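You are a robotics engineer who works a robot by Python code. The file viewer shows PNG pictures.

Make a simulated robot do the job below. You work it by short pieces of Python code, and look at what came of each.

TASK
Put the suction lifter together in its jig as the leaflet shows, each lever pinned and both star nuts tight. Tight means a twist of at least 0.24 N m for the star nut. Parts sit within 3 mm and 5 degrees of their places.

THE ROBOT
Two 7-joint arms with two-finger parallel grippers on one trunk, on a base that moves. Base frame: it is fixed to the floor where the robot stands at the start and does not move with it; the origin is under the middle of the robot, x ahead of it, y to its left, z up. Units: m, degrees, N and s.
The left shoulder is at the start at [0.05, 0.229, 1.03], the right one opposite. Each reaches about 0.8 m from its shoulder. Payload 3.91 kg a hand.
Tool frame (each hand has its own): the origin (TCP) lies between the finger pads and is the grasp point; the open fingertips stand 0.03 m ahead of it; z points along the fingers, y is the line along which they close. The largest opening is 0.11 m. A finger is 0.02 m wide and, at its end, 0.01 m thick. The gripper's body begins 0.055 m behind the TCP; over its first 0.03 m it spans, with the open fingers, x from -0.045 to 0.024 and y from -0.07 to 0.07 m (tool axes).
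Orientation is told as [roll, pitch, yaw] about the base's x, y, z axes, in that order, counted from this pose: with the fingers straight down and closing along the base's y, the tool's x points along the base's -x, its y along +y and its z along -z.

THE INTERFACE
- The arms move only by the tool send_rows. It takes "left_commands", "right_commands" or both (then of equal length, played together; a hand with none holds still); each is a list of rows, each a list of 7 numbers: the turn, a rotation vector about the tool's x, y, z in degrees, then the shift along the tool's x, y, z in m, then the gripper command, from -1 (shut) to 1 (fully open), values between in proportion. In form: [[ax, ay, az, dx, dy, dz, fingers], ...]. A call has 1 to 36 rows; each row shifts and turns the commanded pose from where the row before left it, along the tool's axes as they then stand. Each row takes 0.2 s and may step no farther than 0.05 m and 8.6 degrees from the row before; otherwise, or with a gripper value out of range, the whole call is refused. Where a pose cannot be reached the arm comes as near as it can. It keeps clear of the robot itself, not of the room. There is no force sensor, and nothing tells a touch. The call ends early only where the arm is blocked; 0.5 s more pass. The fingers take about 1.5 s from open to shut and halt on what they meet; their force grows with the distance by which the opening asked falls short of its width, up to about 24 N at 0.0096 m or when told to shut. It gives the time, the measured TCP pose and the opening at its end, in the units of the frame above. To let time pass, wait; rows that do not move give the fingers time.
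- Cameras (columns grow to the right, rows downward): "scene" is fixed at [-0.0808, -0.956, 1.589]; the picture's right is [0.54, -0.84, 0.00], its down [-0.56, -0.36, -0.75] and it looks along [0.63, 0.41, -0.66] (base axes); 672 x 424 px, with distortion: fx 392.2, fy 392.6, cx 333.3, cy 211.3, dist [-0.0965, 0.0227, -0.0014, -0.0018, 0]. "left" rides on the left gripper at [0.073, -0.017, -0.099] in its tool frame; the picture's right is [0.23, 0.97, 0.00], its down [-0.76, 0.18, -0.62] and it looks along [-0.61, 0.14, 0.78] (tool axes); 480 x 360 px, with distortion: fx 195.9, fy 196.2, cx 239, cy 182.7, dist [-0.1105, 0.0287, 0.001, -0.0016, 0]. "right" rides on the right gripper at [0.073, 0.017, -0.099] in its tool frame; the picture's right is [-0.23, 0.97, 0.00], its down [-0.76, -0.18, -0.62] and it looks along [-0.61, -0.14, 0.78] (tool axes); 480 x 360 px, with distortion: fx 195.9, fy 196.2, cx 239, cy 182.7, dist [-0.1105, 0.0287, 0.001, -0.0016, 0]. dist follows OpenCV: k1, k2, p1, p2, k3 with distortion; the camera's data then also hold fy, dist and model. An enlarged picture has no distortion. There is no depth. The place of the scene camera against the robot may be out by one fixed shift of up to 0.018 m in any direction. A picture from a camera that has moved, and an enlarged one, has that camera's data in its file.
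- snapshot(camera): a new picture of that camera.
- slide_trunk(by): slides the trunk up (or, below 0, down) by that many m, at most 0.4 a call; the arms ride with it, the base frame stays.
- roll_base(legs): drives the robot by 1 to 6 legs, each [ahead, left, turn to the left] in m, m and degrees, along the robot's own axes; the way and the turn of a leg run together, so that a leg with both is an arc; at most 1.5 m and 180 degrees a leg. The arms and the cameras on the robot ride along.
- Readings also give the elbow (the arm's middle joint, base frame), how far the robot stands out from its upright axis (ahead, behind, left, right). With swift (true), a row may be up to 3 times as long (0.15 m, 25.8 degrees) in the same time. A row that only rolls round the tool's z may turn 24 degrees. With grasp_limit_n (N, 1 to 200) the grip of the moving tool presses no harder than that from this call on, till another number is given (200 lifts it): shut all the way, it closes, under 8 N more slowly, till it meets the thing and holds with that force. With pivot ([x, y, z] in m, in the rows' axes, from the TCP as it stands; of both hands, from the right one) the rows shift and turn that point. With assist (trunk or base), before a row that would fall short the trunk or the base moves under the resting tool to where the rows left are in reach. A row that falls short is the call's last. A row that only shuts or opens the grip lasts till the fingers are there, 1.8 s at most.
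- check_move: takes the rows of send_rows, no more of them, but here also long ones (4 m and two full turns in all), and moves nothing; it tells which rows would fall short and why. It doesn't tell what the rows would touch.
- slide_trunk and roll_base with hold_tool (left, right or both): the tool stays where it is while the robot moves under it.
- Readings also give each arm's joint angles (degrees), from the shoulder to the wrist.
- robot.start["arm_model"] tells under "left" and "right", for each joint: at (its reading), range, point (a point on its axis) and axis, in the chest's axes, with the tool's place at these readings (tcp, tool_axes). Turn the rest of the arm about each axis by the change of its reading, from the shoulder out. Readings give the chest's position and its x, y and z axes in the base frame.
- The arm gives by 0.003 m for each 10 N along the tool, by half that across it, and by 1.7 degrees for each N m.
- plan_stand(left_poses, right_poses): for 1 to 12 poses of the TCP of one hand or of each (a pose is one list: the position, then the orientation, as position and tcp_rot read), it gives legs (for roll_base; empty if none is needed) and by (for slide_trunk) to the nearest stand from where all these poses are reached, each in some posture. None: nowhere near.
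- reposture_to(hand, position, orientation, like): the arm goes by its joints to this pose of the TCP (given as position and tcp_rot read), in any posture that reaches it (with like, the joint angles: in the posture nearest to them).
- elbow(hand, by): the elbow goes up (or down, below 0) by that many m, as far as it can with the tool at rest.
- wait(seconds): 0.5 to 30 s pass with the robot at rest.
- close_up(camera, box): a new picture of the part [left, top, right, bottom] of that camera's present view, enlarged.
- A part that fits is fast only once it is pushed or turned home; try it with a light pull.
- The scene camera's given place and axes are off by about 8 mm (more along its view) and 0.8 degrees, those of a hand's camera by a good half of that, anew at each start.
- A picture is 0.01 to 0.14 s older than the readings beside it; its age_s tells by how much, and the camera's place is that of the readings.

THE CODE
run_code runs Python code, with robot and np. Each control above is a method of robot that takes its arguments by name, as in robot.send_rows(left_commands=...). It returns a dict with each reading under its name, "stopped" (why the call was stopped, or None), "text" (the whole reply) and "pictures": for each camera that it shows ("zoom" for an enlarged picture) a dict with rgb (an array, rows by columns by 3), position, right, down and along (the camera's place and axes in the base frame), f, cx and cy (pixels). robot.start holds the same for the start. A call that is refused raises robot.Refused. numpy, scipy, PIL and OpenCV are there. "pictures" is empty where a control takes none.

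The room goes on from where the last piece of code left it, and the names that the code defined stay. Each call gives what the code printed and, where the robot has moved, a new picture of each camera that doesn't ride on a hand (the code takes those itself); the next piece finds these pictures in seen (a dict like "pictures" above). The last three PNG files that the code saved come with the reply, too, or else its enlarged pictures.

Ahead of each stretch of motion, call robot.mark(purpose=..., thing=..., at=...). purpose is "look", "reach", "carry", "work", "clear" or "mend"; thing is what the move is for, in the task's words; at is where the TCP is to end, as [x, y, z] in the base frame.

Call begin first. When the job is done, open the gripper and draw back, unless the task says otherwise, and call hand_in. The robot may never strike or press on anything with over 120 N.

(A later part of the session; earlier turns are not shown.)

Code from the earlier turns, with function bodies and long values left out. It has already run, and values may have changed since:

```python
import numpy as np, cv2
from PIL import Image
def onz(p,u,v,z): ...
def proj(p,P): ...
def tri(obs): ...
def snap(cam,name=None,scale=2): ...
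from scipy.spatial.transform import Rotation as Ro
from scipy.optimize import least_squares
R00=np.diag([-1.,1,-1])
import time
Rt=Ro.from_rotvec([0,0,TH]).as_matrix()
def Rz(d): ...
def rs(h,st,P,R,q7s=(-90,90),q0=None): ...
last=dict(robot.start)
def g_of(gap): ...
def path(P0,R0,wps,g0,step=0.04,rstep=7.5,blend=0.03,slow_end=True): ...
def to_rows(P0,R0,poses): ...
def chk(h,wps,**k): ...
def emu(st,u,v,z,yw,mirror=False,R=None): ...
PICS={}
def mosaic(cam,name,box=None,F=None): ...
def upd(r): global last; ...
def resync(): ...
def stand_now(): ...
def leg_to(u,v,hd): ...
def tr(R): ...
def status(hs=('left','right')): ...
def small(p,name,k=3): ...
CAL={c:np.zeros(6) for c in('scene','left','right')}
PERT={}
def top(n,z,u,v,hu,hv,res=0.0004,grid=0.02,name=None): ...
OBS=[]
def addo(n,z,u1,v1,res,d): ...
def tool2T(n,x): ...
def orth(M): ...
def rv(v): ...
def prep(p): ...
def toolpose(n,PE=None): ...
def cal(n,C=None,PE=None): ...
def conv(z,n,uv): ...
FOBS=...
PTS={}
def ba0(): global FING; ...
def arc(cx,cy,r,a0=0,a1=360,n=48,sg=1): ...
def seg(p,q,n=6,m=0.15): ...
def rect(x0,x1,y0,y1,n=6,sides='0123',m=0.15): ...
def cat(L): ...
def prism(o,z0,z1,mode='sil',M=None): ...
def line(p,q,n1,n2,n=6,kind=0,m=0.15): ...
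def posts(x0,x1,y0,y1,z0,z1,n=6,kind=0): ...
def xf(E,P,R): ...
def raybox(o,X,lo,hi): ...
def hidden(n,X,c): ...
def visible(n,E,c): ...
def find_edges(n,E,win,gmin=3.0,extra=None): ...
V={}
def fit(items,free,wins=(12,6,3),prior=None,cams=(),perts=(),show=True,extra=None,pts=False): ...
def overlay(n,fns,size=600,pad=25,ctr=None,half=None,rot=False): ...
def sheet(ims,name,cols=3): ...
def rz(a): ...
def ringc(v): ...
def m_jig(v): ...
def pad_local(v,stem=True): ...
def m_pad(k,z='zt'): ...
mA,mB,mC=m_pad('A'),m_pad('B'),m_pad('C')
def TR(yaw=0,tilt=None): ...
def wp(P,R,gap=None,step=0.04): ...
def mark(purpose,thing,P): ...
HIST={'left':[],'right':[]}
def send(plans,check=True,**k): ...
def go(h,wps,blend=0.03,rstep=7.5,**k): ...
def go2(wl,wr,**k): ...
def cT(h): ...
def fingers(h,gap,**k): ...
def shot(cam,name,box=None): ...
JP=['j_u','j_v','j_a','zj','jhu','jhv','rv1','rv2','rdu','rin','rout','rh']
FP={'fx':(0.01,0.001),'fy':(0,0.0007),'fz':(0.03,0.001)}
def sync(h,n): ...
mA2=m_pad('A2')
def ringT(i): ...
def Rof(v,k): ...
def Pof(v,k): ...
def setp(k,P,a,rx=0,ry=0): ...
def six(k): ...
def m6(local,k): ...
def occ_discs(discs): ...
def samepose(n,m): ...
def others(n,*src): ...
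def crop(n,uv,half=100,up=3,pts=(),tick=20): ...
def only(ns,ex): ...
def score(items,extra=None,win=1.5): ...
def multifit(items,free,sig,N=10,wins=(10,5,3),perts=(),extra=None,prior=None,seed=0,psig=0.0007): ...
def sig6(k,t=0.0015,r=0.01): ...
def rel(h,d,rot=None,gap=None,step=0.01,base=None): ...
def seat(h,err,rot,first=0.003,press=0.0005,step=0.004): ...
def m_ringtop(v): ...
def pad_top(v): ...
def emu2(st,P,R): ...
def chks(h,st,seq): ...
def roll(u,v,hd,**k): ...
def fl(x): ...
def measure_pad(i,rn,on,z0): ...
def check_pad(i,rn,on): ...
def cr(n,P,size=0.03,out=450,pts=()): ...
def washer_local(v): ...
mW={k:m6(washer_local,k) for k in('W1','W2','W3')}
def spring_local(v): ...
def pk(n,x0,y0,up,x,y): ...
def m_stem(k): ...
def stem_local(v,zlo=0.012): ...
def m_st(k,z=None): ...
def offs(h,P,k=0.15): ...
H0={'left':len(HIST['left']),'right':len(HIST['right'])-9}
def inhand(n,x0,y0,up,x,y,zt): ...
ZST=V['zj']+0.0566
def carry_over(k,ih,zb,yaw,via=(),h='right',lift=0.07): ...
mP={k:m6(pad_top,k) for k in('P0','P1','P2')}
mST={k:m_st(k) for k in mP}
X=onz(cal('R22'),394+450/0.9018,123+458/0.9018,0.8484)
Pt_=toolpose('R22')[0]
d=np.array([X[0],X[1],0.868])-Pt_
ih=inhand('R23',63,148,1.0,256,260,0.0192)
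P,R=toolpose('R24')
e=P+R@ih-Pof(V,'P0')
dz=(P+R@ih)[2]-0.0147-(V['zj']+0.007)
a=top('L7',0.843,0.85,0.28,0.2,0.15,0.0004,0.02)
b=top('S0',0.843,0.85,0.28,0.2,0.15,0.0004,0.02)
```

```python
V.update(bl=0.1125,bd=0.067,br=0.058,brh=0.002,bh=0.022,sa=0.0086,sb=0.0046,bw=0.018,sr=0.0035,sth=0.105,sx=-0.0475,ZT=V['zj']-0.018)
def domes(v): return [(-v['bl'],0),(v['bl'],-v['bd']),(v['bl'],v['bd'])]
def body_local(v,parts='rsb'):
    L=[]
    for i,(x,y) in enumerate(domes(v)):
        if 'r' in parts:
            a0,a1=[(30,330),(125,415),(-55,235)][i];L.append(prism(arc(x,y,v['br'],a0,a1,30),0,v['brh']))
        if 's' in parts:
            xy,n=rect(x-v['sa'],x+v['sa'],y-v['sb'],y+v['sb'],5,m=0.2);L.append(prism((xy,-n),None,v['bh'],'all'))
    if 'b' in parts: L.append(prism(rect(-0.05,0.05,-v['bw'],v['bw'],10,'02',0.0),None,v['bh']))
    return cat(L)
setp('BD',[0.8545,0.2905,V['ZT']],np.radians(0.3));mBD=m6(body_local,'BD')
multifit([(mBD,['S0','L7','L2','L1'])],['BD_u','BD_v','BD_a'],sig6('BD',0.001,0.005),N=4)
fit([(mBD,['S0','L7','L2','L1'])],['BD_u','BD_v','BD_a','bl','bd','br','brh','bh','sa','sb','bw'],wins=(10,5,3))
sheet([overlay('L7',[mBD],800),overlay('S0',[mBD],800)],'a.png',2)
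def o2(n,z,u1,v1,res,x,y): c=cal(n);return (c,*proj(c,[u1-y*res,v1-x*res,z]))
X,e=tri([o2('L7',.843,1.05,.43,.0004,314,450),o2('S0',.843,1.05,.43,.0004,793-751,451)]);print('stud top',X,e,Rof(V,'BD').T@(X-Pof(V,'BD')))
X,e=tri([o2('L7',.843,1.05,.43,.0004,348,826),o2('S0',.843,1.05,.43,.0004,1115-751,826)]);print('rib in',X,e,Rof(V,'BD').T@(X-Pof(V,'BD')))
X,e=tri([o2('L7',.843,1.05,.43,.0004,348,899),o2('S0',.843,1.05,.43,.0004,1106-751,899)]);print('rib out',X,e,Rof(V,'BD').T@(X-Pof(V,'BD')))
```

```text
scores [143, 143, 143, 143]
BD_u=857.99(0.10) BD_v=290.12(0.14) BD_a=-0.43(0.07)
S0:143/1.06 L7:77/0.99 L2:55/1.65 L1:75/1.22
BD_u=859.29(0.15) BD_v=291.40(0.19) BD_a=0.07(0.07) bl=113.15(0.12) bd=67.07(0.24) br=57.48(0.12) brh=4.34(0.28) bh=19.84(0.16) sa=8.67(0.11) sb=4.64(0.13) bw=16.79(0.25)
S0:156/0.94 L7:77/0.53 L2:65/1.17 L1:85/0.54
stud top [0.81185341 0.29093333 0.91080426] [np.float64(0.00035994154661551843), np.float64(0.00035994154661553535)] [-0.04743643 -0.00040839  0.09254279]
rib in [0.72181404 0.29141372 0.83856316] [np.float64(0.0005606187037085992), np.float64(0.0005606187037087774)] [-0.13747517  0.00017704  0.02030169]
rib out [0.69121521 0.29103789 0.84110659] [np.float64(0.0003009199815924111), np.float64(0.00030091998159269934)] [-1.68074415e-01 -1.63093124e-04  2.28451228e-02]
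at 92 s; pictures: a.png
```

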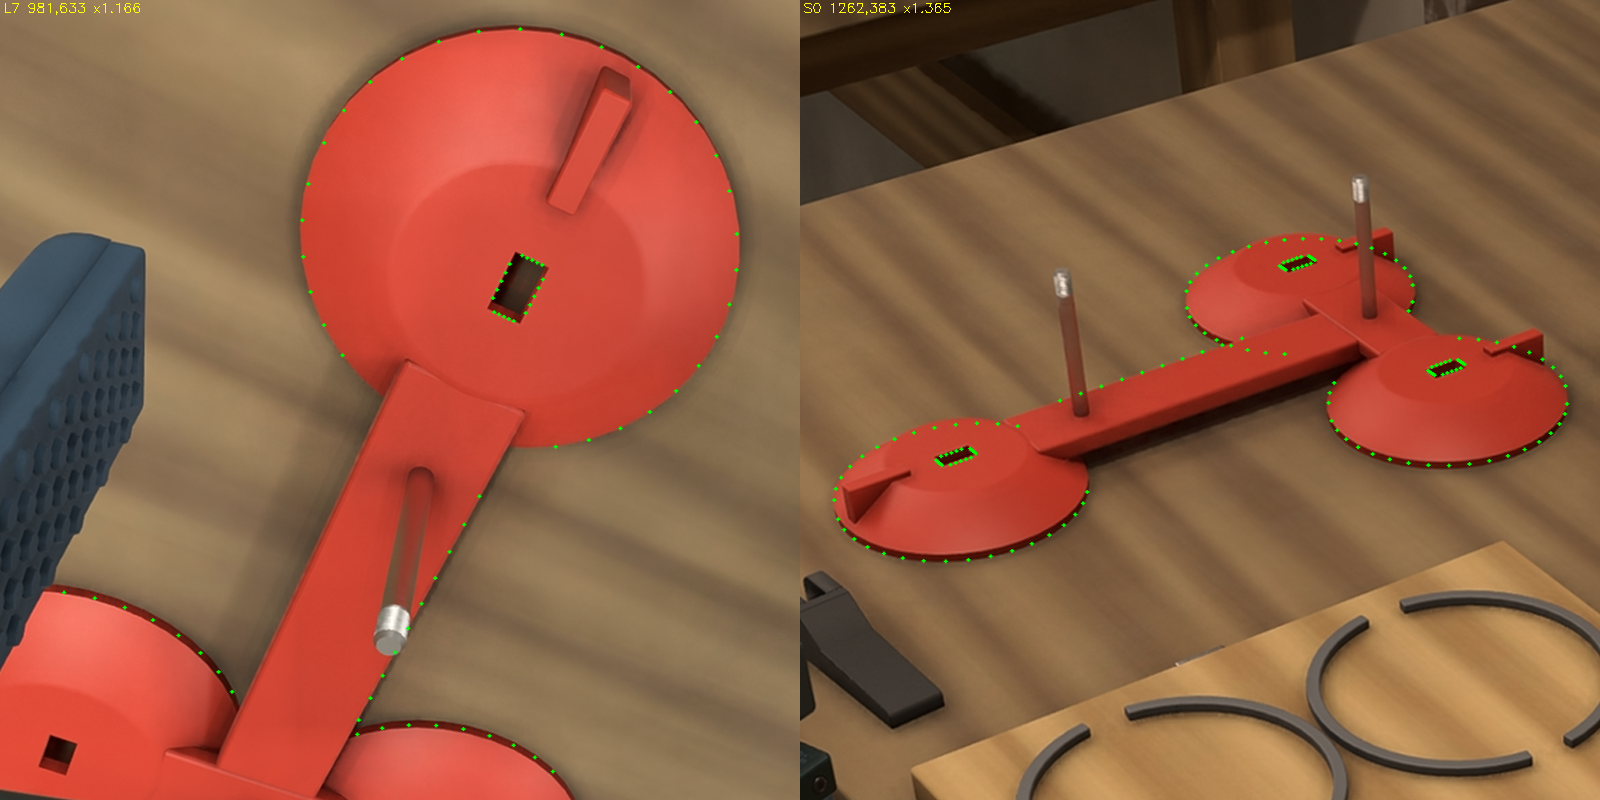

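```python
V['bl']=0.1126;V['bd']=0.0671
GX=0.03
Pg=Pof(V,'BD')+Rof(V,'BD')@[GX,0,0];Pg[2]=V['ZT']+0.004+0.03
JC=(ringT(1)+ringT(2))/4+ringT(0)/2;Pp=JC+rz(V['j_a']+np.pi/2)@[GX,0,0];Pp[2]=Pg[2]+0.025
print(Pg,Pp)
st=stand_now()
for y0 in(0,180):
    print(y0,[np.round(rs('left',st,Rt@p,Rt@TR(y),q7s=(a,))[0]).tolist() for p,y,a in((Pg,y0,-150+y0),(Pp,y0+89.4,-20+y0))])
    pre=[wp([0.78,0.29,1.02],TR(100))] if y0 else []
    print(chk('left',pre+[wp(Pg+[0,0,0.13],TR(y0)),wp(Pg,TR(y0)),wp(Pg+[0,0,0.1],TR(y0)),wp([0.80,0.05,0.96],TR(y0+60))]))
```

```text
[0.8892893  0.29143206 0.85226147] [ 0.76195032 -0.08156491  0.87726147]
0 [[95.0, 52.0, -96.0, 69.0, -86.0, 89.0, -172.0], [110.0, 28.0, -103.0, 122.0, -76.0, 78.0, -15.0]]
left hand would fall short: row 1, 2, 3 (row 1: joint 6, 7 at its end (1 is at the shoulder); short by 0.048 m and 3.0 degrees; another posture of the arm reaches the last pose; with assist the robot looks for a place from which the rows are in reach)
180 [[99.0, 52.0, -103.0, 69.0, -83.0, 87.0, 2.0], [127.0, 22.0, -120.0, 122.0, -65.0, 62.0, 159.0]]
every row is in reach
at 92 s; pictures: scene
```

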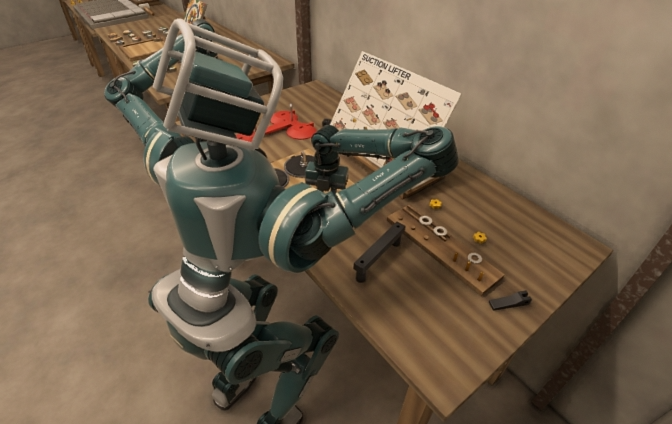

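```python
def TRt(yaw,tilt):
    """tool leaning so that its tip points towards its own -x side (away from the camera) by tilt deg"""
    return Rz(yaw)@Ro.from_euler('y',-tilt,degrees=True).as_matrix()@R00
Ro_=TRt(-245,20);print(Ro_[:,2])
Po=np.array([0.83,-0.37,0.975])
wr=[rel('right',[0,0,0.075],step=0.025),wp(Po,Ro_,0.06)]
ya=np.degrees(V['BD_a'])+180
wl=[wp([0.78,0.29,1.02],TR(100),0.07),wp(Pg+[0,0,0.125],TR(ya),0.06),wp(Pg+[0,0,0.085],TR(ya),0.06,0.02)]
print(chk('right',wr),chk('left',wl))
mark('clear','third spring',Po)
fingers('right',0.036)
mark('reach','red body',Pg)
go2(wl,wr)
shot('left','L26');shot('right','R26',[60,0,420,230])
small(PICS['L26'],'a.png');small(PICS['R26'],'b.png')
```

```text
[-0.14454396  0.30997552 -0.93969262]
every row is in reach every row is in reach
right T [ 0.7596 -0.2222  0.8801] [   0.     0.2 -140. ] gap 0.0364 | read-cmd mm [0.3 0.2 1.4] [ 0.13 -0.15  0.  ] q [116.4, 28.7, -106.5, 128.8, -73.7, 73.3, 68.2]
t 92.7 stand (np.float64(0.4521), np.float64(-0.2248), np.float64(14.0), -0.0001) stopped None
left T [0.8909 0.2907 0.9371] [  0.   -0.2 180. ] gap 0.0601 | read-cmd mm [ 1.6 -0.7 -0.2] [-0.    0.2  -0.07] q [118.0, 46.2, -122.4, 64.0, -68.0, 88.7, -1.7]
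right T [ 0.8306 -0.3698  0.9756] [-1.000e-01 -2.020e+01  1.149e+02] gap 0.0604 | read-cmd mm [0.6 0.2 0.6] [ 0.22 -0.   -0.13] q [133.1, 69.8, -113.7, 122.3, -53.4, 84.0, 129.8]
t 98.2 stand (np.float64(0.4521), np.float64(-0.2248), np.float64(14.0), 0.0015) stopped None
at 98 s; pictures: scene, a.png, b.png
```

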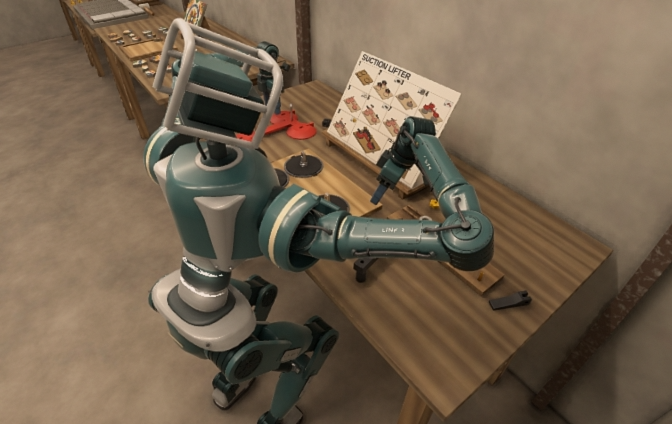

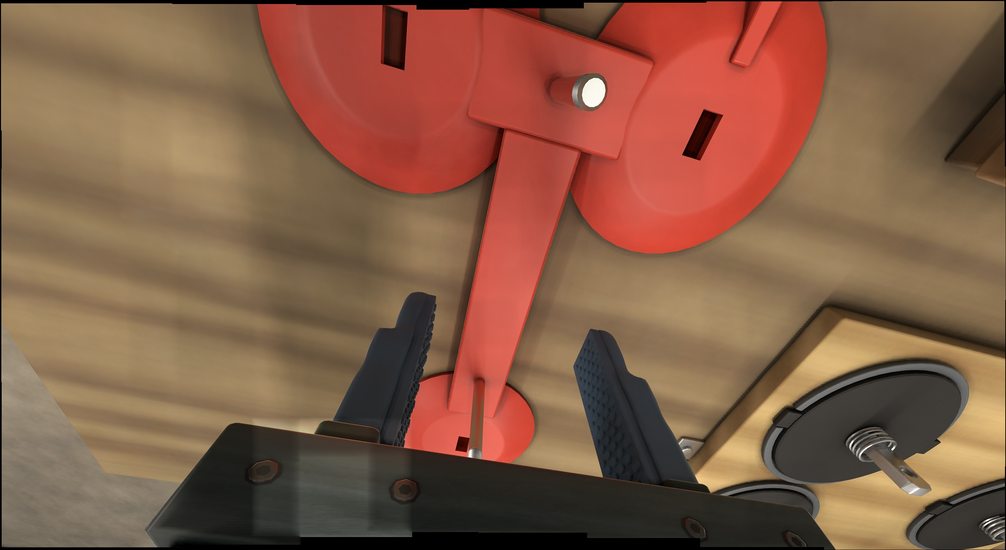

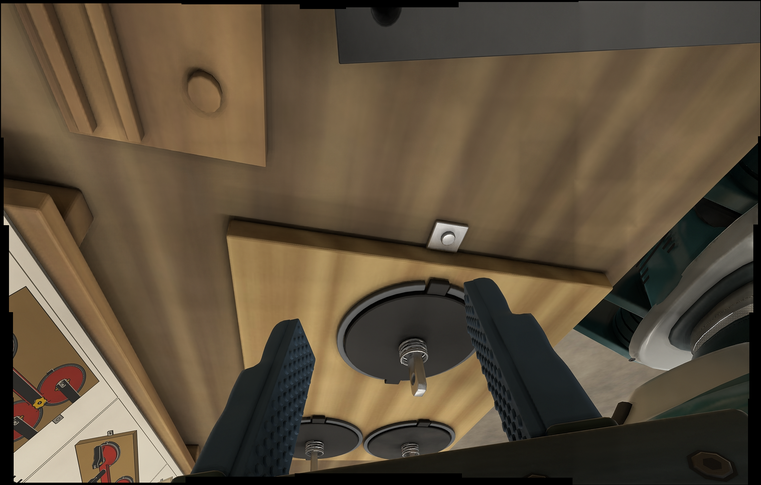

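```python
shot('scene','S26',[215,95,385,215])
for n in('L26','R26','R7'): multifit([(m_ringtop,[n])]+([(mBD,[n])] if n[0]=='L' else []),[],{},N=6,perts=[n],psig=0.001)
multifit([(mB,['R8']),(mC,['R8'])],[],{},N=6,perts=['R8'],psig=0.001);multifit([(mC,['R12']),(mW['W2'],['R12'])],[],{},N=6,perts=['R12'],psig=0.001)
ALLP=['R0','L0','R1','L1','R2','L2','R3','R7','L7','R8','R12','L26','R26','R6','R17','R20','R24']
G_ITEMS=[(m_jig,['S0','L1','R0','L0','L2','R7','L7']),(m_ringtop,['L26','R26','R6','R17','R20','R24']),(mA,['S0','L1','R0','R1','R2']),(mA2,['S2','R3']),(mB,['S0','R8']),(mC,['S0','R8','R12']),(mBD,['S0','L7','L2','L1','L26']),(mW['W1'],['S0','L1']),(mW['W2'],['S0','L1','R12']),(mW['W3'],['S0','R1'])]
G_FREE=JP+['A_u','A_v','A_a','A2_u','A2_v','A2_a','zt','B_u','B_v','B_a','C_u','C_v','C_a','fx','fy','fz','BD_u','BD_v','BD_a','BD_z','br','brh','bh','sa','sb','bw','bl','bd']+six('W1')[:3]+six('W2')[:3]+six('W3')[:2]
t0=time.time();V['W3_z']=0.837
fit(G_ITEMS,G_FREE,wins=(5,3),prior=FP,cams=list(CAL),perts=ALLP,pts=True);print(time.time()-t0)
sheet([overlay('L26',[mBD,m_ringtop],900,ctr=[0.92,0.22,0.83],half=1100)],'a.png')
```

```text
scores [71, 72, 71, 65, 70, 68]

{'L26': [0.4, 0.3, -0.3, 1.7, -0.8, 0.7]}
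L26:82/0.50 L26:29/0.96
scores [58, 58, 58, 59, 58, 58]

{'R26': [0.3, 0.7, -0.3, -0.6, -0.4, -0.3]}
R26:86/0.49
scores [76, 77, 77, 86, 75, 64]

{'R7': [0.3, 1.0, 0.3, 0.6, 0.3, -0.0]}
R7:147/0.72
scores [42, 42, 42, 42, 22, 22]

{'R8': [0.5, -0.1, -0.1, 0.1, -0.1, -0.1]}
R8:48/0.24
scores [83, 83, 83, 68, 60, 51]

{'R12': [0.4, -0.3, -0.4, -0.0, -0.4, -0.0]}
R12:47/0.44 R12:58/0.43
j_u=761.30(0.15) j_v=-109.42(0.16) j_a=-0.55(0.03) zj=835.97(0.80) jhu=144.67(0.09) jhv=194.76(0.11) rv1=-115.00(0.10) rv2=110.15(0.09) rdu=67.12(0.04) rin=60.05(0.05) rout=65.13(0.04) rh=4.83(0.09) A_u=690.85(0.22) A_v=-705.36(0.21) A_a=-1.91(0.06) A2_u=656.80(0.25) A2_v=-663.21(0.23) A2_a=0.10(0.08) zt=819.00(0.82) B_u=1081.83(0.30) B_v=-699.20(0.25) B_a=3.71(0.08) C_u=1146.75(0.28) C_v=-483.70(0.24) C_a=91.90(0.07) fx=9.66(0.05) fy=0.43(0.11) fz=30.30(0.81) BD_u=858.43(0.24) BD_v=290.57(0.28) BD_a=-0.26(0.05) BD_z=821.56(0.82) br=58.02(0.11) brh=-0.10(0.34) bh=16.53(0.20) sa=8.65(0.09) sb=4.48(0.11) bw=17.19(0.24) bl=112.64(0.09) bd=67.23(0.13) W1_u=947.36(0.36) W1_v=-436.46(0.22) W1_z=844.94(0.88) W2_u=946.84(0.24) W2_v=-491.49(0.20) W2_z=845.00(0.83) W3_u=948.98(0.80) W3_v=-610.18(0.39)
scene [-11.48   5.39  -5.63] [0.493 0.713 0.245] sd [0.51 0.46 0.94]
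left [ 0.4  -5.1   1.52] [-0.393  0.008  0.038] sd [0.18 0.12 0.81]
right [-5.53 -2.87  5.95] [-0.143 -0.519  0.005] sd [0.17 0.12 0.8 ]
{'R0': [-0.1, -0.3, 0.1, 0.4, 0.3, -0.7], 'L0': [-0.2, -0.1, -0.2, 0.2, 0.4, -0.3], 'R1': [0.2, -0.2, 0.2, 0.1, -0.7, 0.6], 'L1': [0.0, 0.3, -0.2, 0.7, -0.7, 0.1], 'R2': [-0.2, -0.1, 0.4, -0.0, 0.0, -0.1], 'L2': [-0.2, 0.1, -0.4, -0.3, 0.2, 0.3], 'R3': [0.2, -0.1, 0.3, 0.0, -0.1, 0.0], 'R7': [0.2, 0.3, 0.4, 0.3, 0.4, -0.1], 'L7': [-0.2, 0.3, 0.5, 0.0, -0.2, -0.5], 'R8': [0.1, 0.0, 0.0, 0.0, 0.0, 0.0], 'R12': [0.2, -0.2, -0.3, -0.1, 0.1, 0.0], 'L26': [-0.1, -0.4, -0.6, 0.6, -0.2, 0.5], 'R26': [-0.0, 0.7, -0.2, -0.4, -0.1, -0.3], 'R6': [-0.2, -0.3, 0.1, -0.1, 0.0, -0.0], 'R17': [-0.2, 0.2, -0.1, 0.2, 0.0, -0.2], 'R20': [1.0, -0.4, 0.7, -0.1, -0.1, 0.4], 'R24': [-0.4, -0.1, -0.5, -0.1, 0.0, -0.0]}
S0:224/0.36 L1:206/0.48 R0:38/0.38 L0:38/0.42 L2:205/0.40 R7:139/0.76 L7:95/0.56 L26:86/0.55 R26:91/0.45 R6:76/0.38 R17:81/0.55 R20:69/0.55 R24:55/0.46 S0:62/0.17 L1:39/0.19 R0:63/0.55 R1:64/0.22 R2:64/0.17 S2:53/0.13 R3:37/0.12 S0:62/0.13 R8:48/0.19 S0:63/0.17 R12:47/0.21 S0:149/0.29 L7:77/0.23 L2:65/0.17 L1:86/0.23 L26:29/1.40 S0:60/0.05 L1:60/0.05 S0:60/0.05 L1:60/0.07 R12:58/0.34 S0:60/0.05 R1:36/0.09
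129.72208046913147
at 98 s; pictures: a.png
```

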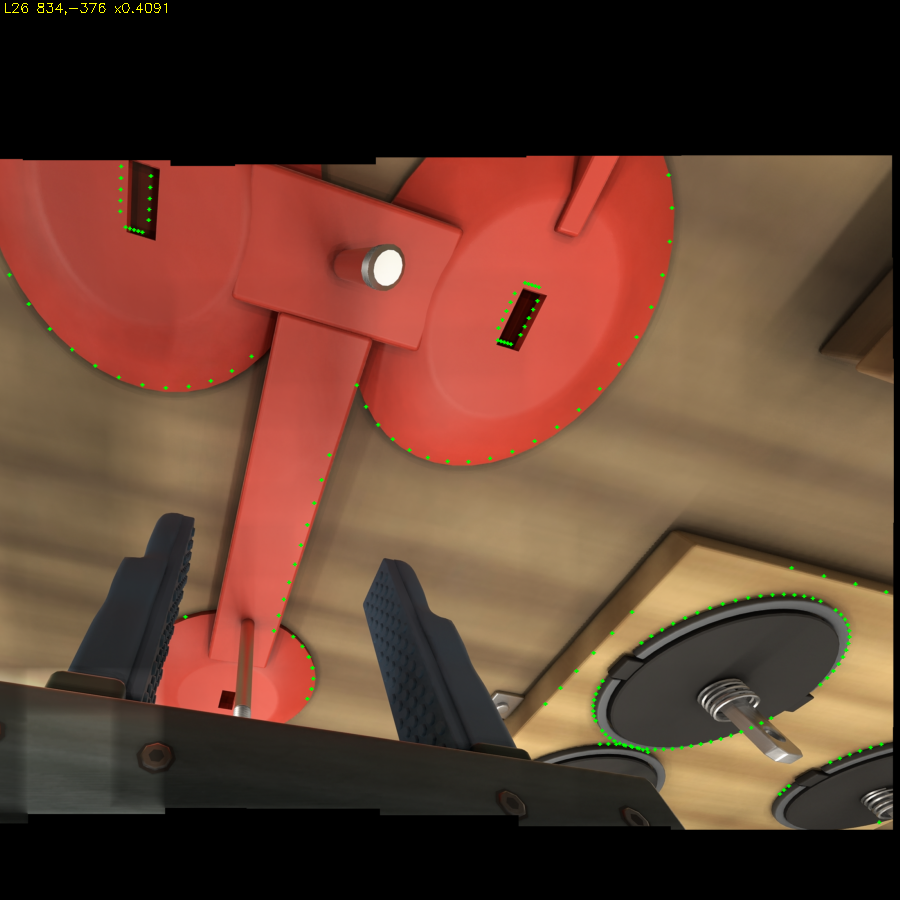

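```python
def slotc(i,k='BD'): x,y=domes(V)[i];return Pof(V,k)+Rof(V,k)@[x,y,V['bh']]
sheet([cr('L26',slotc(1),0.016,450),cr('L26',slotc(2),0.016,450),cr('L26',slotc(0),0.016,450),cr('L7',slotc(0),0.016,450),cr('L7',slotc(1),0.016,450),cr('S0',slotc(1),0.016,450),cr('S26',slotc(1),0.016,450),cr('L2',slotc(1),0.016,450)],'a.png',4)
```

```text
at 98 s; pictures: a.png
```

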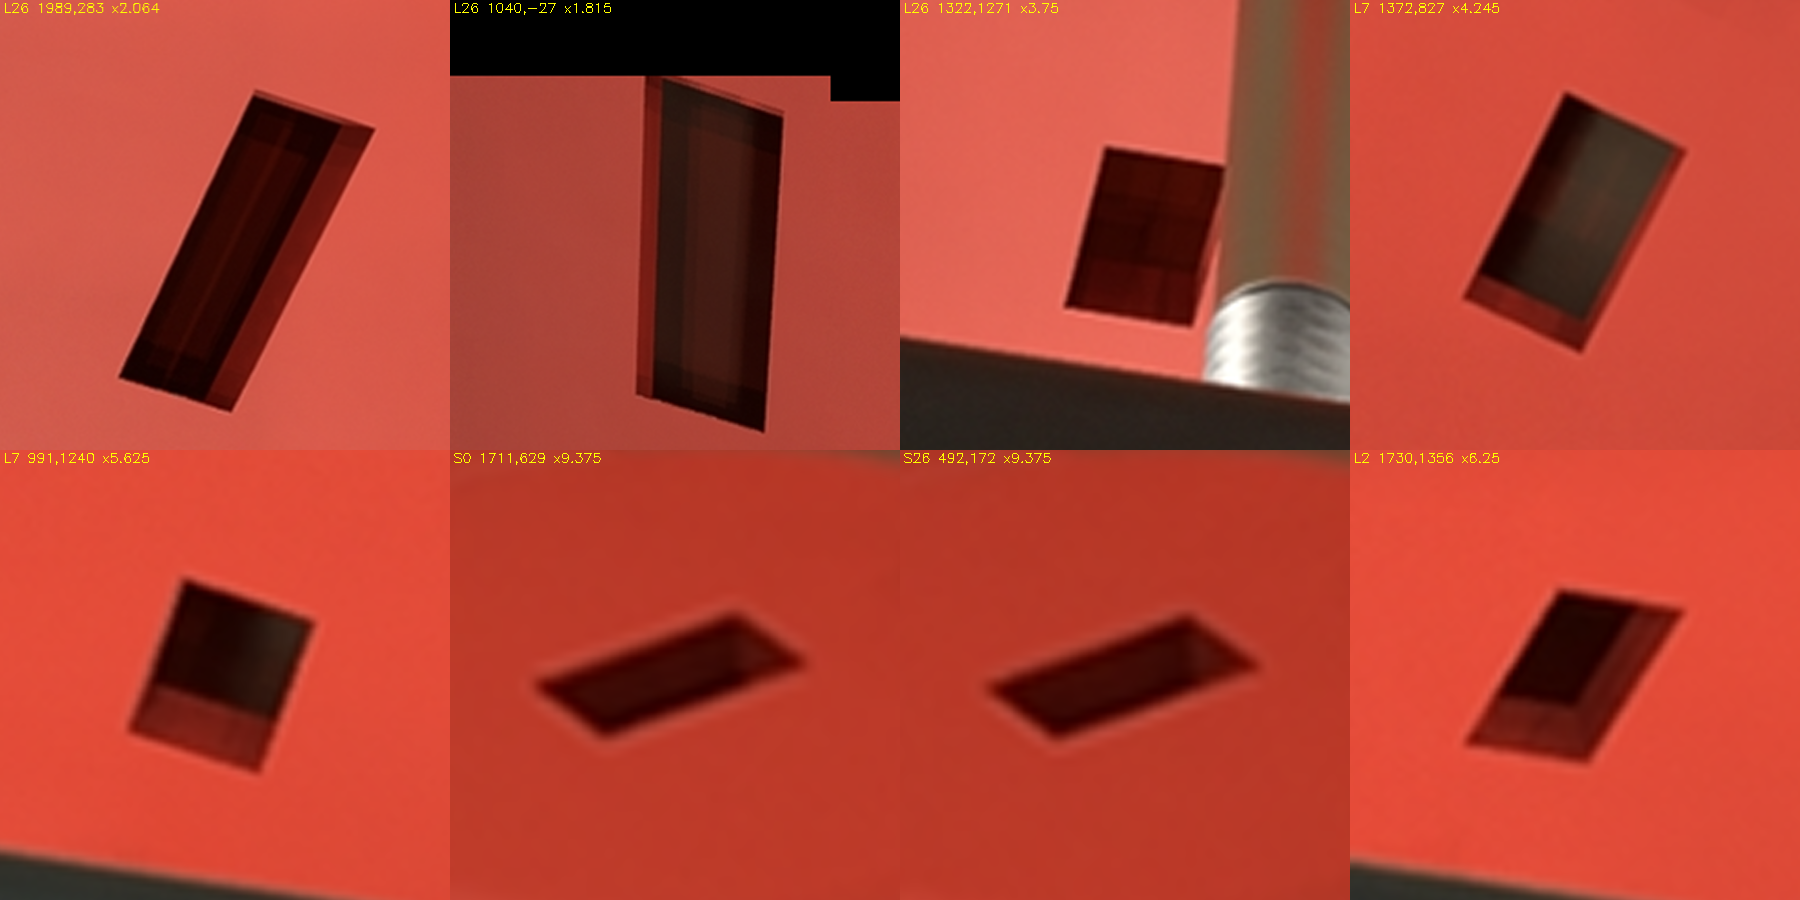

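```python
def addp(n,k,x0,y0,up,x,y): OBS.append((n,k,np.array([x0+x/up,y0+y/up])))
addp('L26','s1',1989,283,2.064,246.5,250);addp('L26','s2',1040,-27,1.815,257.5,253);addp('L26','s0',1322,1271,3.75,249,237)
addp('L7','s0',1372,827,4.245,225,223);addp('L7','s1',991,1240,5.625,221.5,226);addp('S0','s1',1711,629,9.375,221,225);addp('L2','s1',1730,1356,6.25,225,227)
OBS.append(('S0','s0',proj(cal('S0'),slotc(0))));OBS.append(('S0','s2',proj(cal('S0'),slotc(2))))
for i in range(3): PTS['s%d'%i]=slotc(i)
def body_local(v,parts='rs'):
    L=[]
    for i,(x,y) in enumerate(domes(v)):
        if 'r' in parts:
            a0,a1=[(30,330),(125,415),(-55,235)][i];L.append(prism(arc(x,y,v['br'],a0,a1,30),None,v['brh'],'all'))
        if 's' in parts:
            xy,n=rect(x-v['sa'],x+v['sa'],y-v['sb'],y+v['sb'],5,m=0.2);L.append(prism((xy,-n),None,v['bh'],'all'))
    return cat(L)
mBD=m6(body_local,'BD');V['BD_z']=V['zj']-0.018;V['brh']=0.0035;V['bh']=0.020
def pert_from(n,pairs):
    def f(x):
        c=cal(n,PE={PICS[n].get('pose',n):x});return np.r_[np.concatenate([proj(c,P)-uv for P,uv in pairs]),x/np.r_[[0.001]*3,[0.0008]*3]]
    PERT[PICS[n].get('pose',n)]=least_squares(f,np.zeros(6),x_scale=0.001).x;print(n,(PERT[PICS[n].get('pose',n)]*1000).round(2))
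pert_from('L26',[(PTS[k],uv) for n,k,uv in OBS if n=='L26'])
sheet([overlay('L26',[mBD,m_ringtop],900,ctr=[0.92,0.22,0.83],half=1100),overlay('L26',[m_ringtop],900,ctr=ringT(2)+[0,0,0.84],half=420)],'a.png',2)
```

```text
L26 [ 0.89  1.9  -0.42  0.23 -0.03  0.94]
at 98 s; pictures: a.png
```

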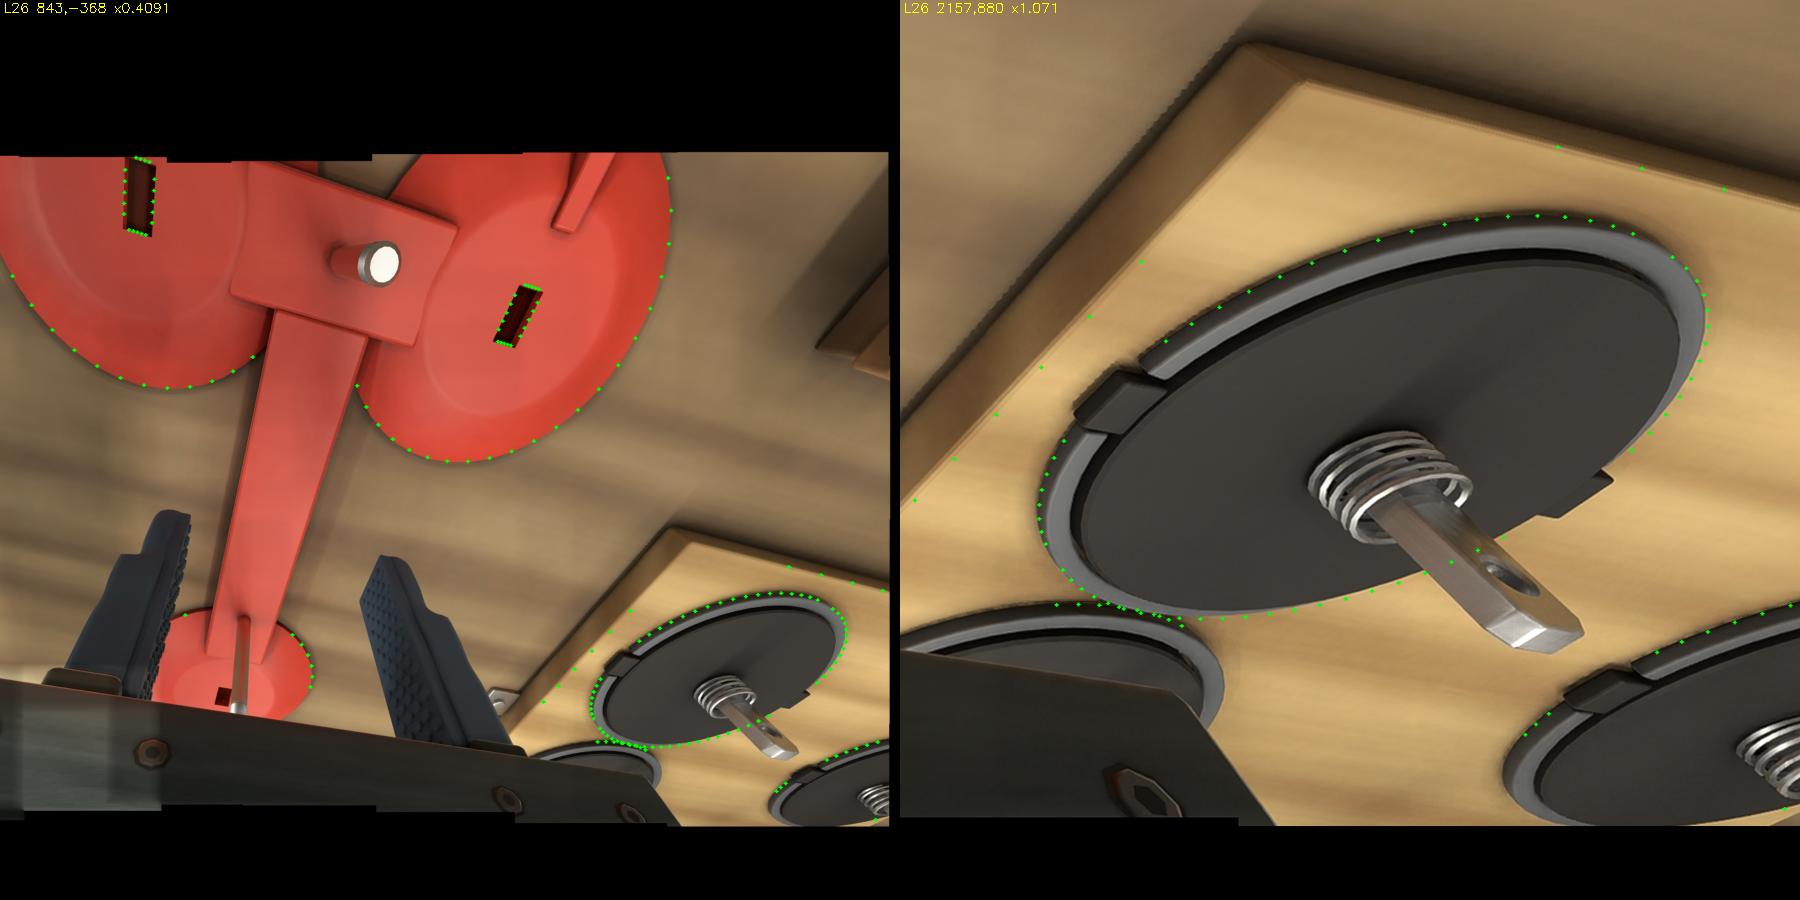

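```python
import inspect
PSIG=np.r_[[0.0007]*3,[0.0009]*3]
def fit(items,free,wins=(12,6,3),prior=None,cams=(),perts=(),show=True,extra=None,pts=False,more=None):
    prior=prior or {};V0=dict(V);pk=list(PTS) if pts else []
    for win in wins:
        D=[]
        for fn,ps in items:
            E=fn(V)
            for n in ps:
                idx,e,nr=find_edges(n,E,win,extra=extra)
                if len(idx):D.append((fn,n,idx,e,nr))
        x0=np.r_[[V[k] for k in free],np.concatenate([CAL[c] for c in cams]+[PERT.get(n,np.zeros(6)) for n in perts]+[PTS[k] for k in pk]+[[]])]
        def un(x):
            v={**V,**dict(zip(free,x))};i=len(free);C=dict(CAL);PE=dict(PERT)
            for c in cams:C[c]=x[i:i+6];i+=6
            for n in perts:PE[n]=x[i:i+6];i+=6
            return v,C,PE,{k:x[i+3*j:i+3*j+3] for j,k in enumerate(pk)}
        cache={}
        def f(x):
            v,C,PE,PP=un(x);v['_PE']=PE;cm={};r=[];key=x[:len(free)].tobytes()
            if key not in cache:
                if len(cache)>3:
                    for kk in list(cache)[1:]: del cache[kk]
                cache[key]={}
            Ec=cache[key]
            def cc(n):
                if n not in cm:cm[n]=cal(n,C,PE)
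                return cm[n]
            for fn,n,idx,e,nr in D:
                if fn not in Ec:Ec[fn]=fn(v)[0]
                d=((proj(cc(n),Ec[fn][idx])-e)*nr).sum(1);s0=max(0.7,win/5)
                r.append(np.sign(d)*np.sqrt(np.log1p((d/s0)**2))*s0/1.5)
            if pts:
                for n,k,uv in OBS:
                    if k in PP: d=proj(cc(n),PP[k])-uv;r.append(d/np.sqrt(1+np.abs(d)/2))
                for n,t,sx,sy,uv in FOBS:
                    P,R=toolpose(t,PE);r.append(proj(cc(n),P+R@[sx*v['fx'],sy*(PICS[t]['gap']/2+v['fy']),v['fz']])-uv)
            if more: r.append(more(v,cc,PE))
            for c in cams: r.append(C[c]/np.r_[[0.005]*3,[0.008]*3])
            for n in perts: r.append(PE[n]/PSIG)
            r.append(np.array([(v[k]-prior[k][0])/prior[k][1] if k in prior else (v[k]-V0[k])/0.02 for k in free]))
            return np.concatenate(r)
        s=least_squares(f,x0,x_scale=0.001,max_nfev=12);v,C,PE,PP=un(s.x);V.update({k:float(v[k]) for k in free});CAL.update(C);PERT.update(PE);PTS.update(PP)
    sd=np.sqrt(np.diag(np.linalg.inv(s.jac.T@s.jac)))
    if show:
        if free: print(' '.join('%s=%.2f(%.2f)'%((k,np.degrees(V[k]),np.degrees(e)) if k.split('_')[-1] in('a','rx','ry','rz') else (k,V[k]*1000,e*1000)) for k,e in zip(free,sd)))
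        i=len(free)
        for c in cams: print(c,(CAL[c][:3]*1000).round(2),np.degrees(CAL[c][3:]).round(3),'sd',(sd[i:i+3]*1000).round(2));i+=6
        if perts: print({n:(PERT[n][:3]*1000).round(1).tolist() for n in perts})
        o=[]
        for fn,n,idx,e,nr in D:
            d=np.abs(((proj(cal(n),fn(V)[0][idx])-e)*nr).sum(1));o.append('%s:%d/%.2f'%(n,len(idx),np.median(d)))
        print(' '.join(o))
G_ITEMS[6]=(mBD,['S0','L7','L2','L1','L26'])
G_FREE=[k for k in G_FREE if k not in('BD_z','bw')]
fit(G_ITEMS,G_FREE,wins=(8,4,3),prior=FP,cams=list(CAL),perts=ALLP,pts=True)
```

```text
j_u=761.23(0.19) j_v=-109.30(0.20) j_a=-0.54(0.03) zj=836.59(0.86) jhu=144.68(0.11) jhv=194.53(0.13) rv1=-115.21(0.10) rv2=109.94(0.10) rdu=67.12(0.05) rin=60.05(0.05) rout=65.14(0.05) rh=4.88(0.09) A_u=690.91(0.28) A_v=-705.33(0.27) A_a=-1.90(0.07) A2_u=656.87(0.30) A2_v=-663.17(0.28) A2_a=0.11(0.09) zt=819.53(0.88) B_u=1081.92(0.36) B_v=-699.10(0.31) B_a=3.71(0.08) C_u=1146.84(0.33) C_v=-483.59(0.30) C_a=91.91(0.07) fx=9.68(0.05) fy=0.50(0.13) fz=29.88(0.85) BD_u=857.74(0.30) BD_v=289.49(0.34) BD_a=-0.35(0.04) br=57.81(0.06) brh=4.93(0.87) bh=21.53(0.88) sa=8.51(0.04) sb=4.66(0.05) bl=112.34(0.09) bd=67.07(0.09) W1_u=947.43(0.39) W1_v=-436.37(0.26) W1_z=845.47(0.94) W2_u=946.91(0.29) W2_v=-491.41(0.25) W2_z=845.54(0.89) W3_u=949.56(0.87) W3_v=-609.87(0.44)
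scene [-11.43   5.3   -5.18] [0.5   0.707 0.239] sd [0.56 0.55 1.  ]
left [ 0.59 -5.14  0.97] [-0.427 -0.003  0.026] sd [0.2  0.13 0.87]
right [-5.41 -2.83  5.42] [-0.162 -0.521 -0.004] sd [0.19 0.13 0.86]
{'R0': [-0.1, -0.2, 0.0], 'L0': [-0.3, -0.2, -0.4], 'R1': [0.3, -0.1, 0.2], 'L1': [0.0, 0.3, -0.3], 'R2': [-0.1, -0.0, 0.4], 'L2': [-0.3, 0.2, -0.5], 'R3': [0.4, -0.0, 0.3], 'R7': [0.1, 0.2, 0.5], 'L7': [-0.1, -0.2, -0.1], 'R8': [0.1, 0.1, 0.0], 'R12': [0.3, -0.2, -0.3], 'L26': [0.2, 0.5, 0.1], 'R26': [-0.1, 0.5, 0.1], 'R6': [-0.3, -0.3, -0.1], 'R17': [-0.3, 0.1, -0.0], 'R20': [0.8, -0.5, 0.9], 'R24': [-0.5, -0.2, -0.4]}
S0:224/0.43 L1:206/0.52 R0:34/0.50 L0:38/0.45 L2:205/0.42 R7:137/0.77 L7:95/0.50 L26:86/0.65 R26:87/0.42 R6:76/0.38 R17:81/0.50 R20:69/0.48 R24:55/0.34 S0:62/0.18 L1:39/0.19 R0:63/0.57 R1:64/0.23 R2:64/0.17 S2:53/0.12 R3:37/0.10 S0:62/0.13 R8:48/0.16 S0:63/0.16 R12:47/0.22 S0:140/0.16 L7:66/0.13 L2:64/0.23 L1:77/0.14 L26:82/0.23 S0:60/0.04 L1:60/0.05 S0:60/0.05 L1:60/0.06 R12:58/0.33 S0:60/0.04 R1:30/0.09
at 98 s; pictures: none, as the robot has not moved
```

```python
V['ZT']=V['zj']-0.018;V['bh']=V['BD_z']+V['bh']-V['ZT'];V['brh']=V['BD_z']+V['brh']-V['ZT'];V['BD_z']=V['ZT'];V['bl']=0.1125
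for k in mP: V[k+'_z']=V['zj']+0.001;V[k+'_rx']=V[k+'_ry']=0
def stem_hi(v): return stem_local(v,0.026)
mST={k:m6(stem_hi,k) for k in mP}
for k,i,ps in(('P0',0,['R26','L26','R25']),('P1',1,['R26','L26','R21']),('P2',2,['R26','L26','S26'])):
    ps=[p for p in ps if p not in('R25','R21')]
    multifit([(mP[k],ps),(mST[k],ps)],[k+'_u',k+'_v',k+'_a'],sig6(k,0.0005,0.005),N=6,wins=(5,3),prior={k+'_a':(V['j_a']+np.pi/2,0.01)})
    print(k,((Pof(V,k)-ringT(i))*1000).round(2))
sheet([overlay('R26',[mP['P0'],mST['P0']],600),overlay('R26',[mP['P1'],mST['P1']],600),overlay('L26',[mP['P2'],mST['P2']],600)],'a.png')
```

```text
scores [54, 53, 53, 54, 54, 55]
P0_u=759.36(0.10) P0_v=-222.75(0.20) P0_a=89.28(0.12)
R26:43/0.59 L26:13/1.35 R26:28/0.37
P0 [-7.9000e-01  1.7500e+00  8.3759e+02]
scores [8, 8, 8, 8, 7, 7]
P1_u=696.41(0.82) P1_v=0.36(0.73) P1_a=89.46(0.57)
R26:12/0.39
P1 [  1.27  -0.91 837.59]
scores [103, 103, 103, 103, 105, 104]
P2_u=828.82(0.09) P2_v=-1.17(0.17) P2_a=89.49(0.12)
R26:12/0.68 L26:46/0.62 S26:48/0.82 L26:28/0.39 S26:28/0.23
P2 [-5.6000e-01 -1.1700e+00  8.3759e+02]
at 98 s; pictures: a.png
```

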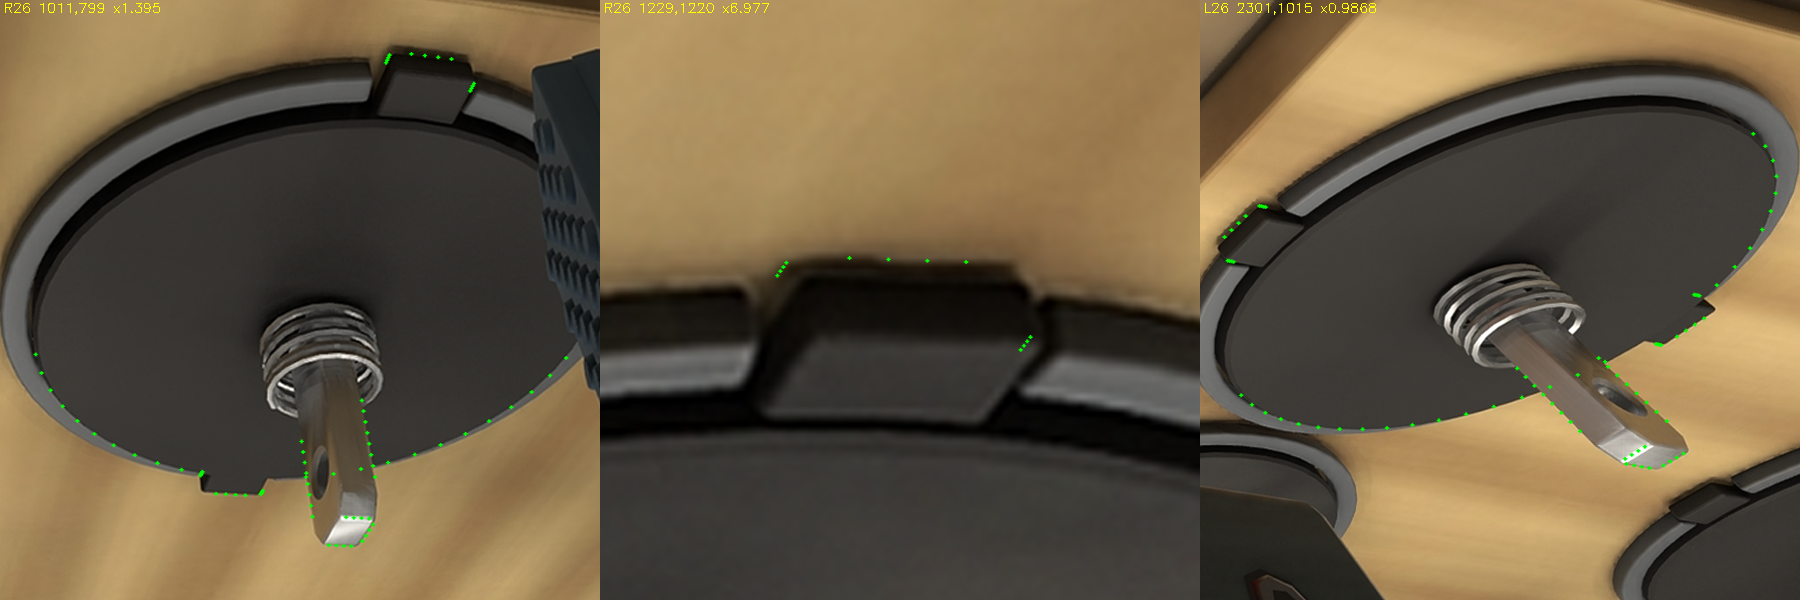

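```python
Pg=Pof(V,'BD')+Rof(V,'BD')@[GX,0,0.035]
Pt_,Rt_=toolpose('L26');d=Pg-Pt_;dr=Ro.from_matrix(TR(np.degrees(V['BD_a'])+180)@Rt_.T).as_rotvec(degrees=True);print(d,dr)
go('left',[rel('left',[d[0],d[1],d[2]*0.4],[0,0,dr[2]],0.056,0.02),rel('left',d,[0,0,dr[2]],0.052,0.014)])
H0['left']=len(HIST['left'])-2
p=snap('left','a.png')
```

```text
[-0.0038359  -0.00176812 -0.08349014] [-0.03623699 -0.15271313 -0.42035186]
left T [0.8868 0.2888 0.8532] [  0.   -0.3 179.5] gap 0.052 | read-cmd mm [ 1.4 -0.9 -0.6] [ 0.    0.3  -0.15] q [110.2, 48.7, -123.1, 68.8, -71.0, 79.1, 0.2]
t 99.9 stand (np.float64(0.4521), np.float64(-0.2248), np.float64(14.0), 0.0014) stopped None
at 100 s; pictures: scene, a.png
```

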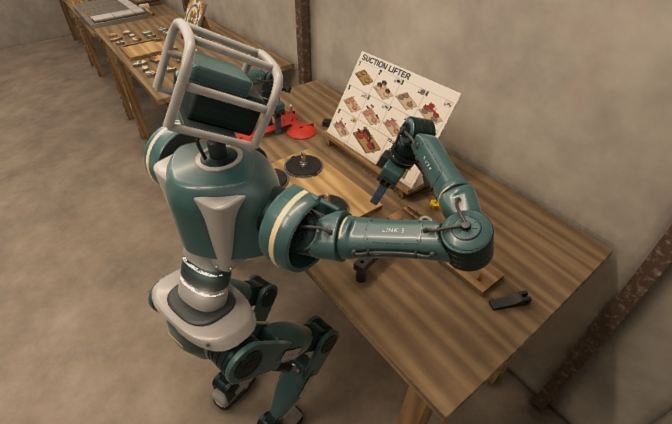

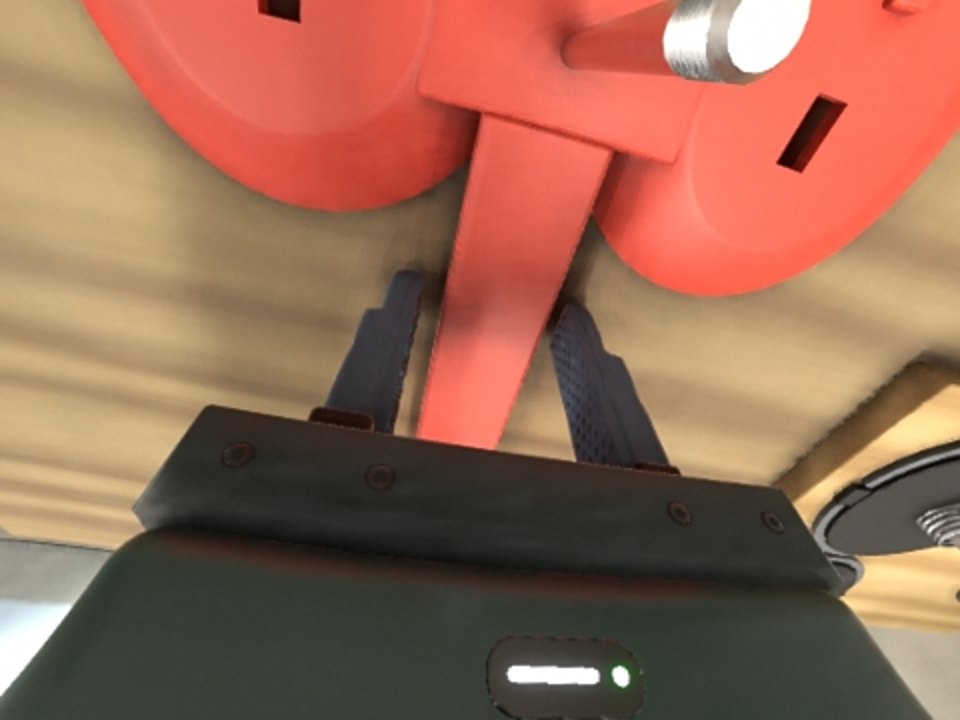

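```python
JA=np.degrees(V['j_a']);JC=(ringT(1)+ringT(2))/4+ringT(0)/2;Pp=JC+rz(V['j_a']+np.pi/2)@[GX,0,0];Rp=TR(JA+270)
Pm=np.array([Pp[0],0.035,0.948])
wps=[rel('left',[0,0,0.015],step=0.008),rel('left',[-0.005,0,0.095],step=0.025),wp([0.80,0.20,0.95],TR(228),None,0.03),wp(Pm,Rp,None,0.03)]
t=chk('left',wps+[wp([Pp[0],Pp[1],0.94],Rp),wp([Pp[0],Pp[1],0.875],Rp)]);print(t)
assert 'every' in t
fingers('left',0)
assert 0.028<last['left_finger_gap']<0.04
mark('carry','red body',[Pp[0],Pp[1],0.879])
go('left',wps,rstep=6)
shot('left','L27');shot('right','R27',[120,100,340,240]);samepose('R27','R26');shot('scene','S27',[215,95,385,215])
small(PICS['L27'],'a.png');small(PICS['R27'],'b.png',2)
```

```text
every row is in reach
left T [0.8869 0.2892 0.8534] [-1.000e-01 -3.000e-01  1.795e+02] gap 0.0361 | read-cmd mm [ 1.4 -0.4 -0.4] [ 0.1   0.3  -0.15] q [110.2, 48.7, -123.1, 68.8, -71.1, 79.1, 0.2]
t 100.7 stand (np.float64(0.4521), np.float64(-0.2248), np.float64(14.0), 0.0014) stopped None
left T [0.7618 0.0349 0.9481] [  0.1   0.1 -90.5] gap 0.0361 | read-cmd mm [ 0.3 -0.1  0.1] [ 0.1  -0.1   0.04] q [134.7, 45.4, -120.3, 120.6, -62.0, 79.2, 139.9]
t 105.4 stand (np.float64(0.4521), np.float64(-0.2248), np.float64(14.0), 0.0015) stopped None
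at 105 s; pictures: scene, a.png, b.png
```

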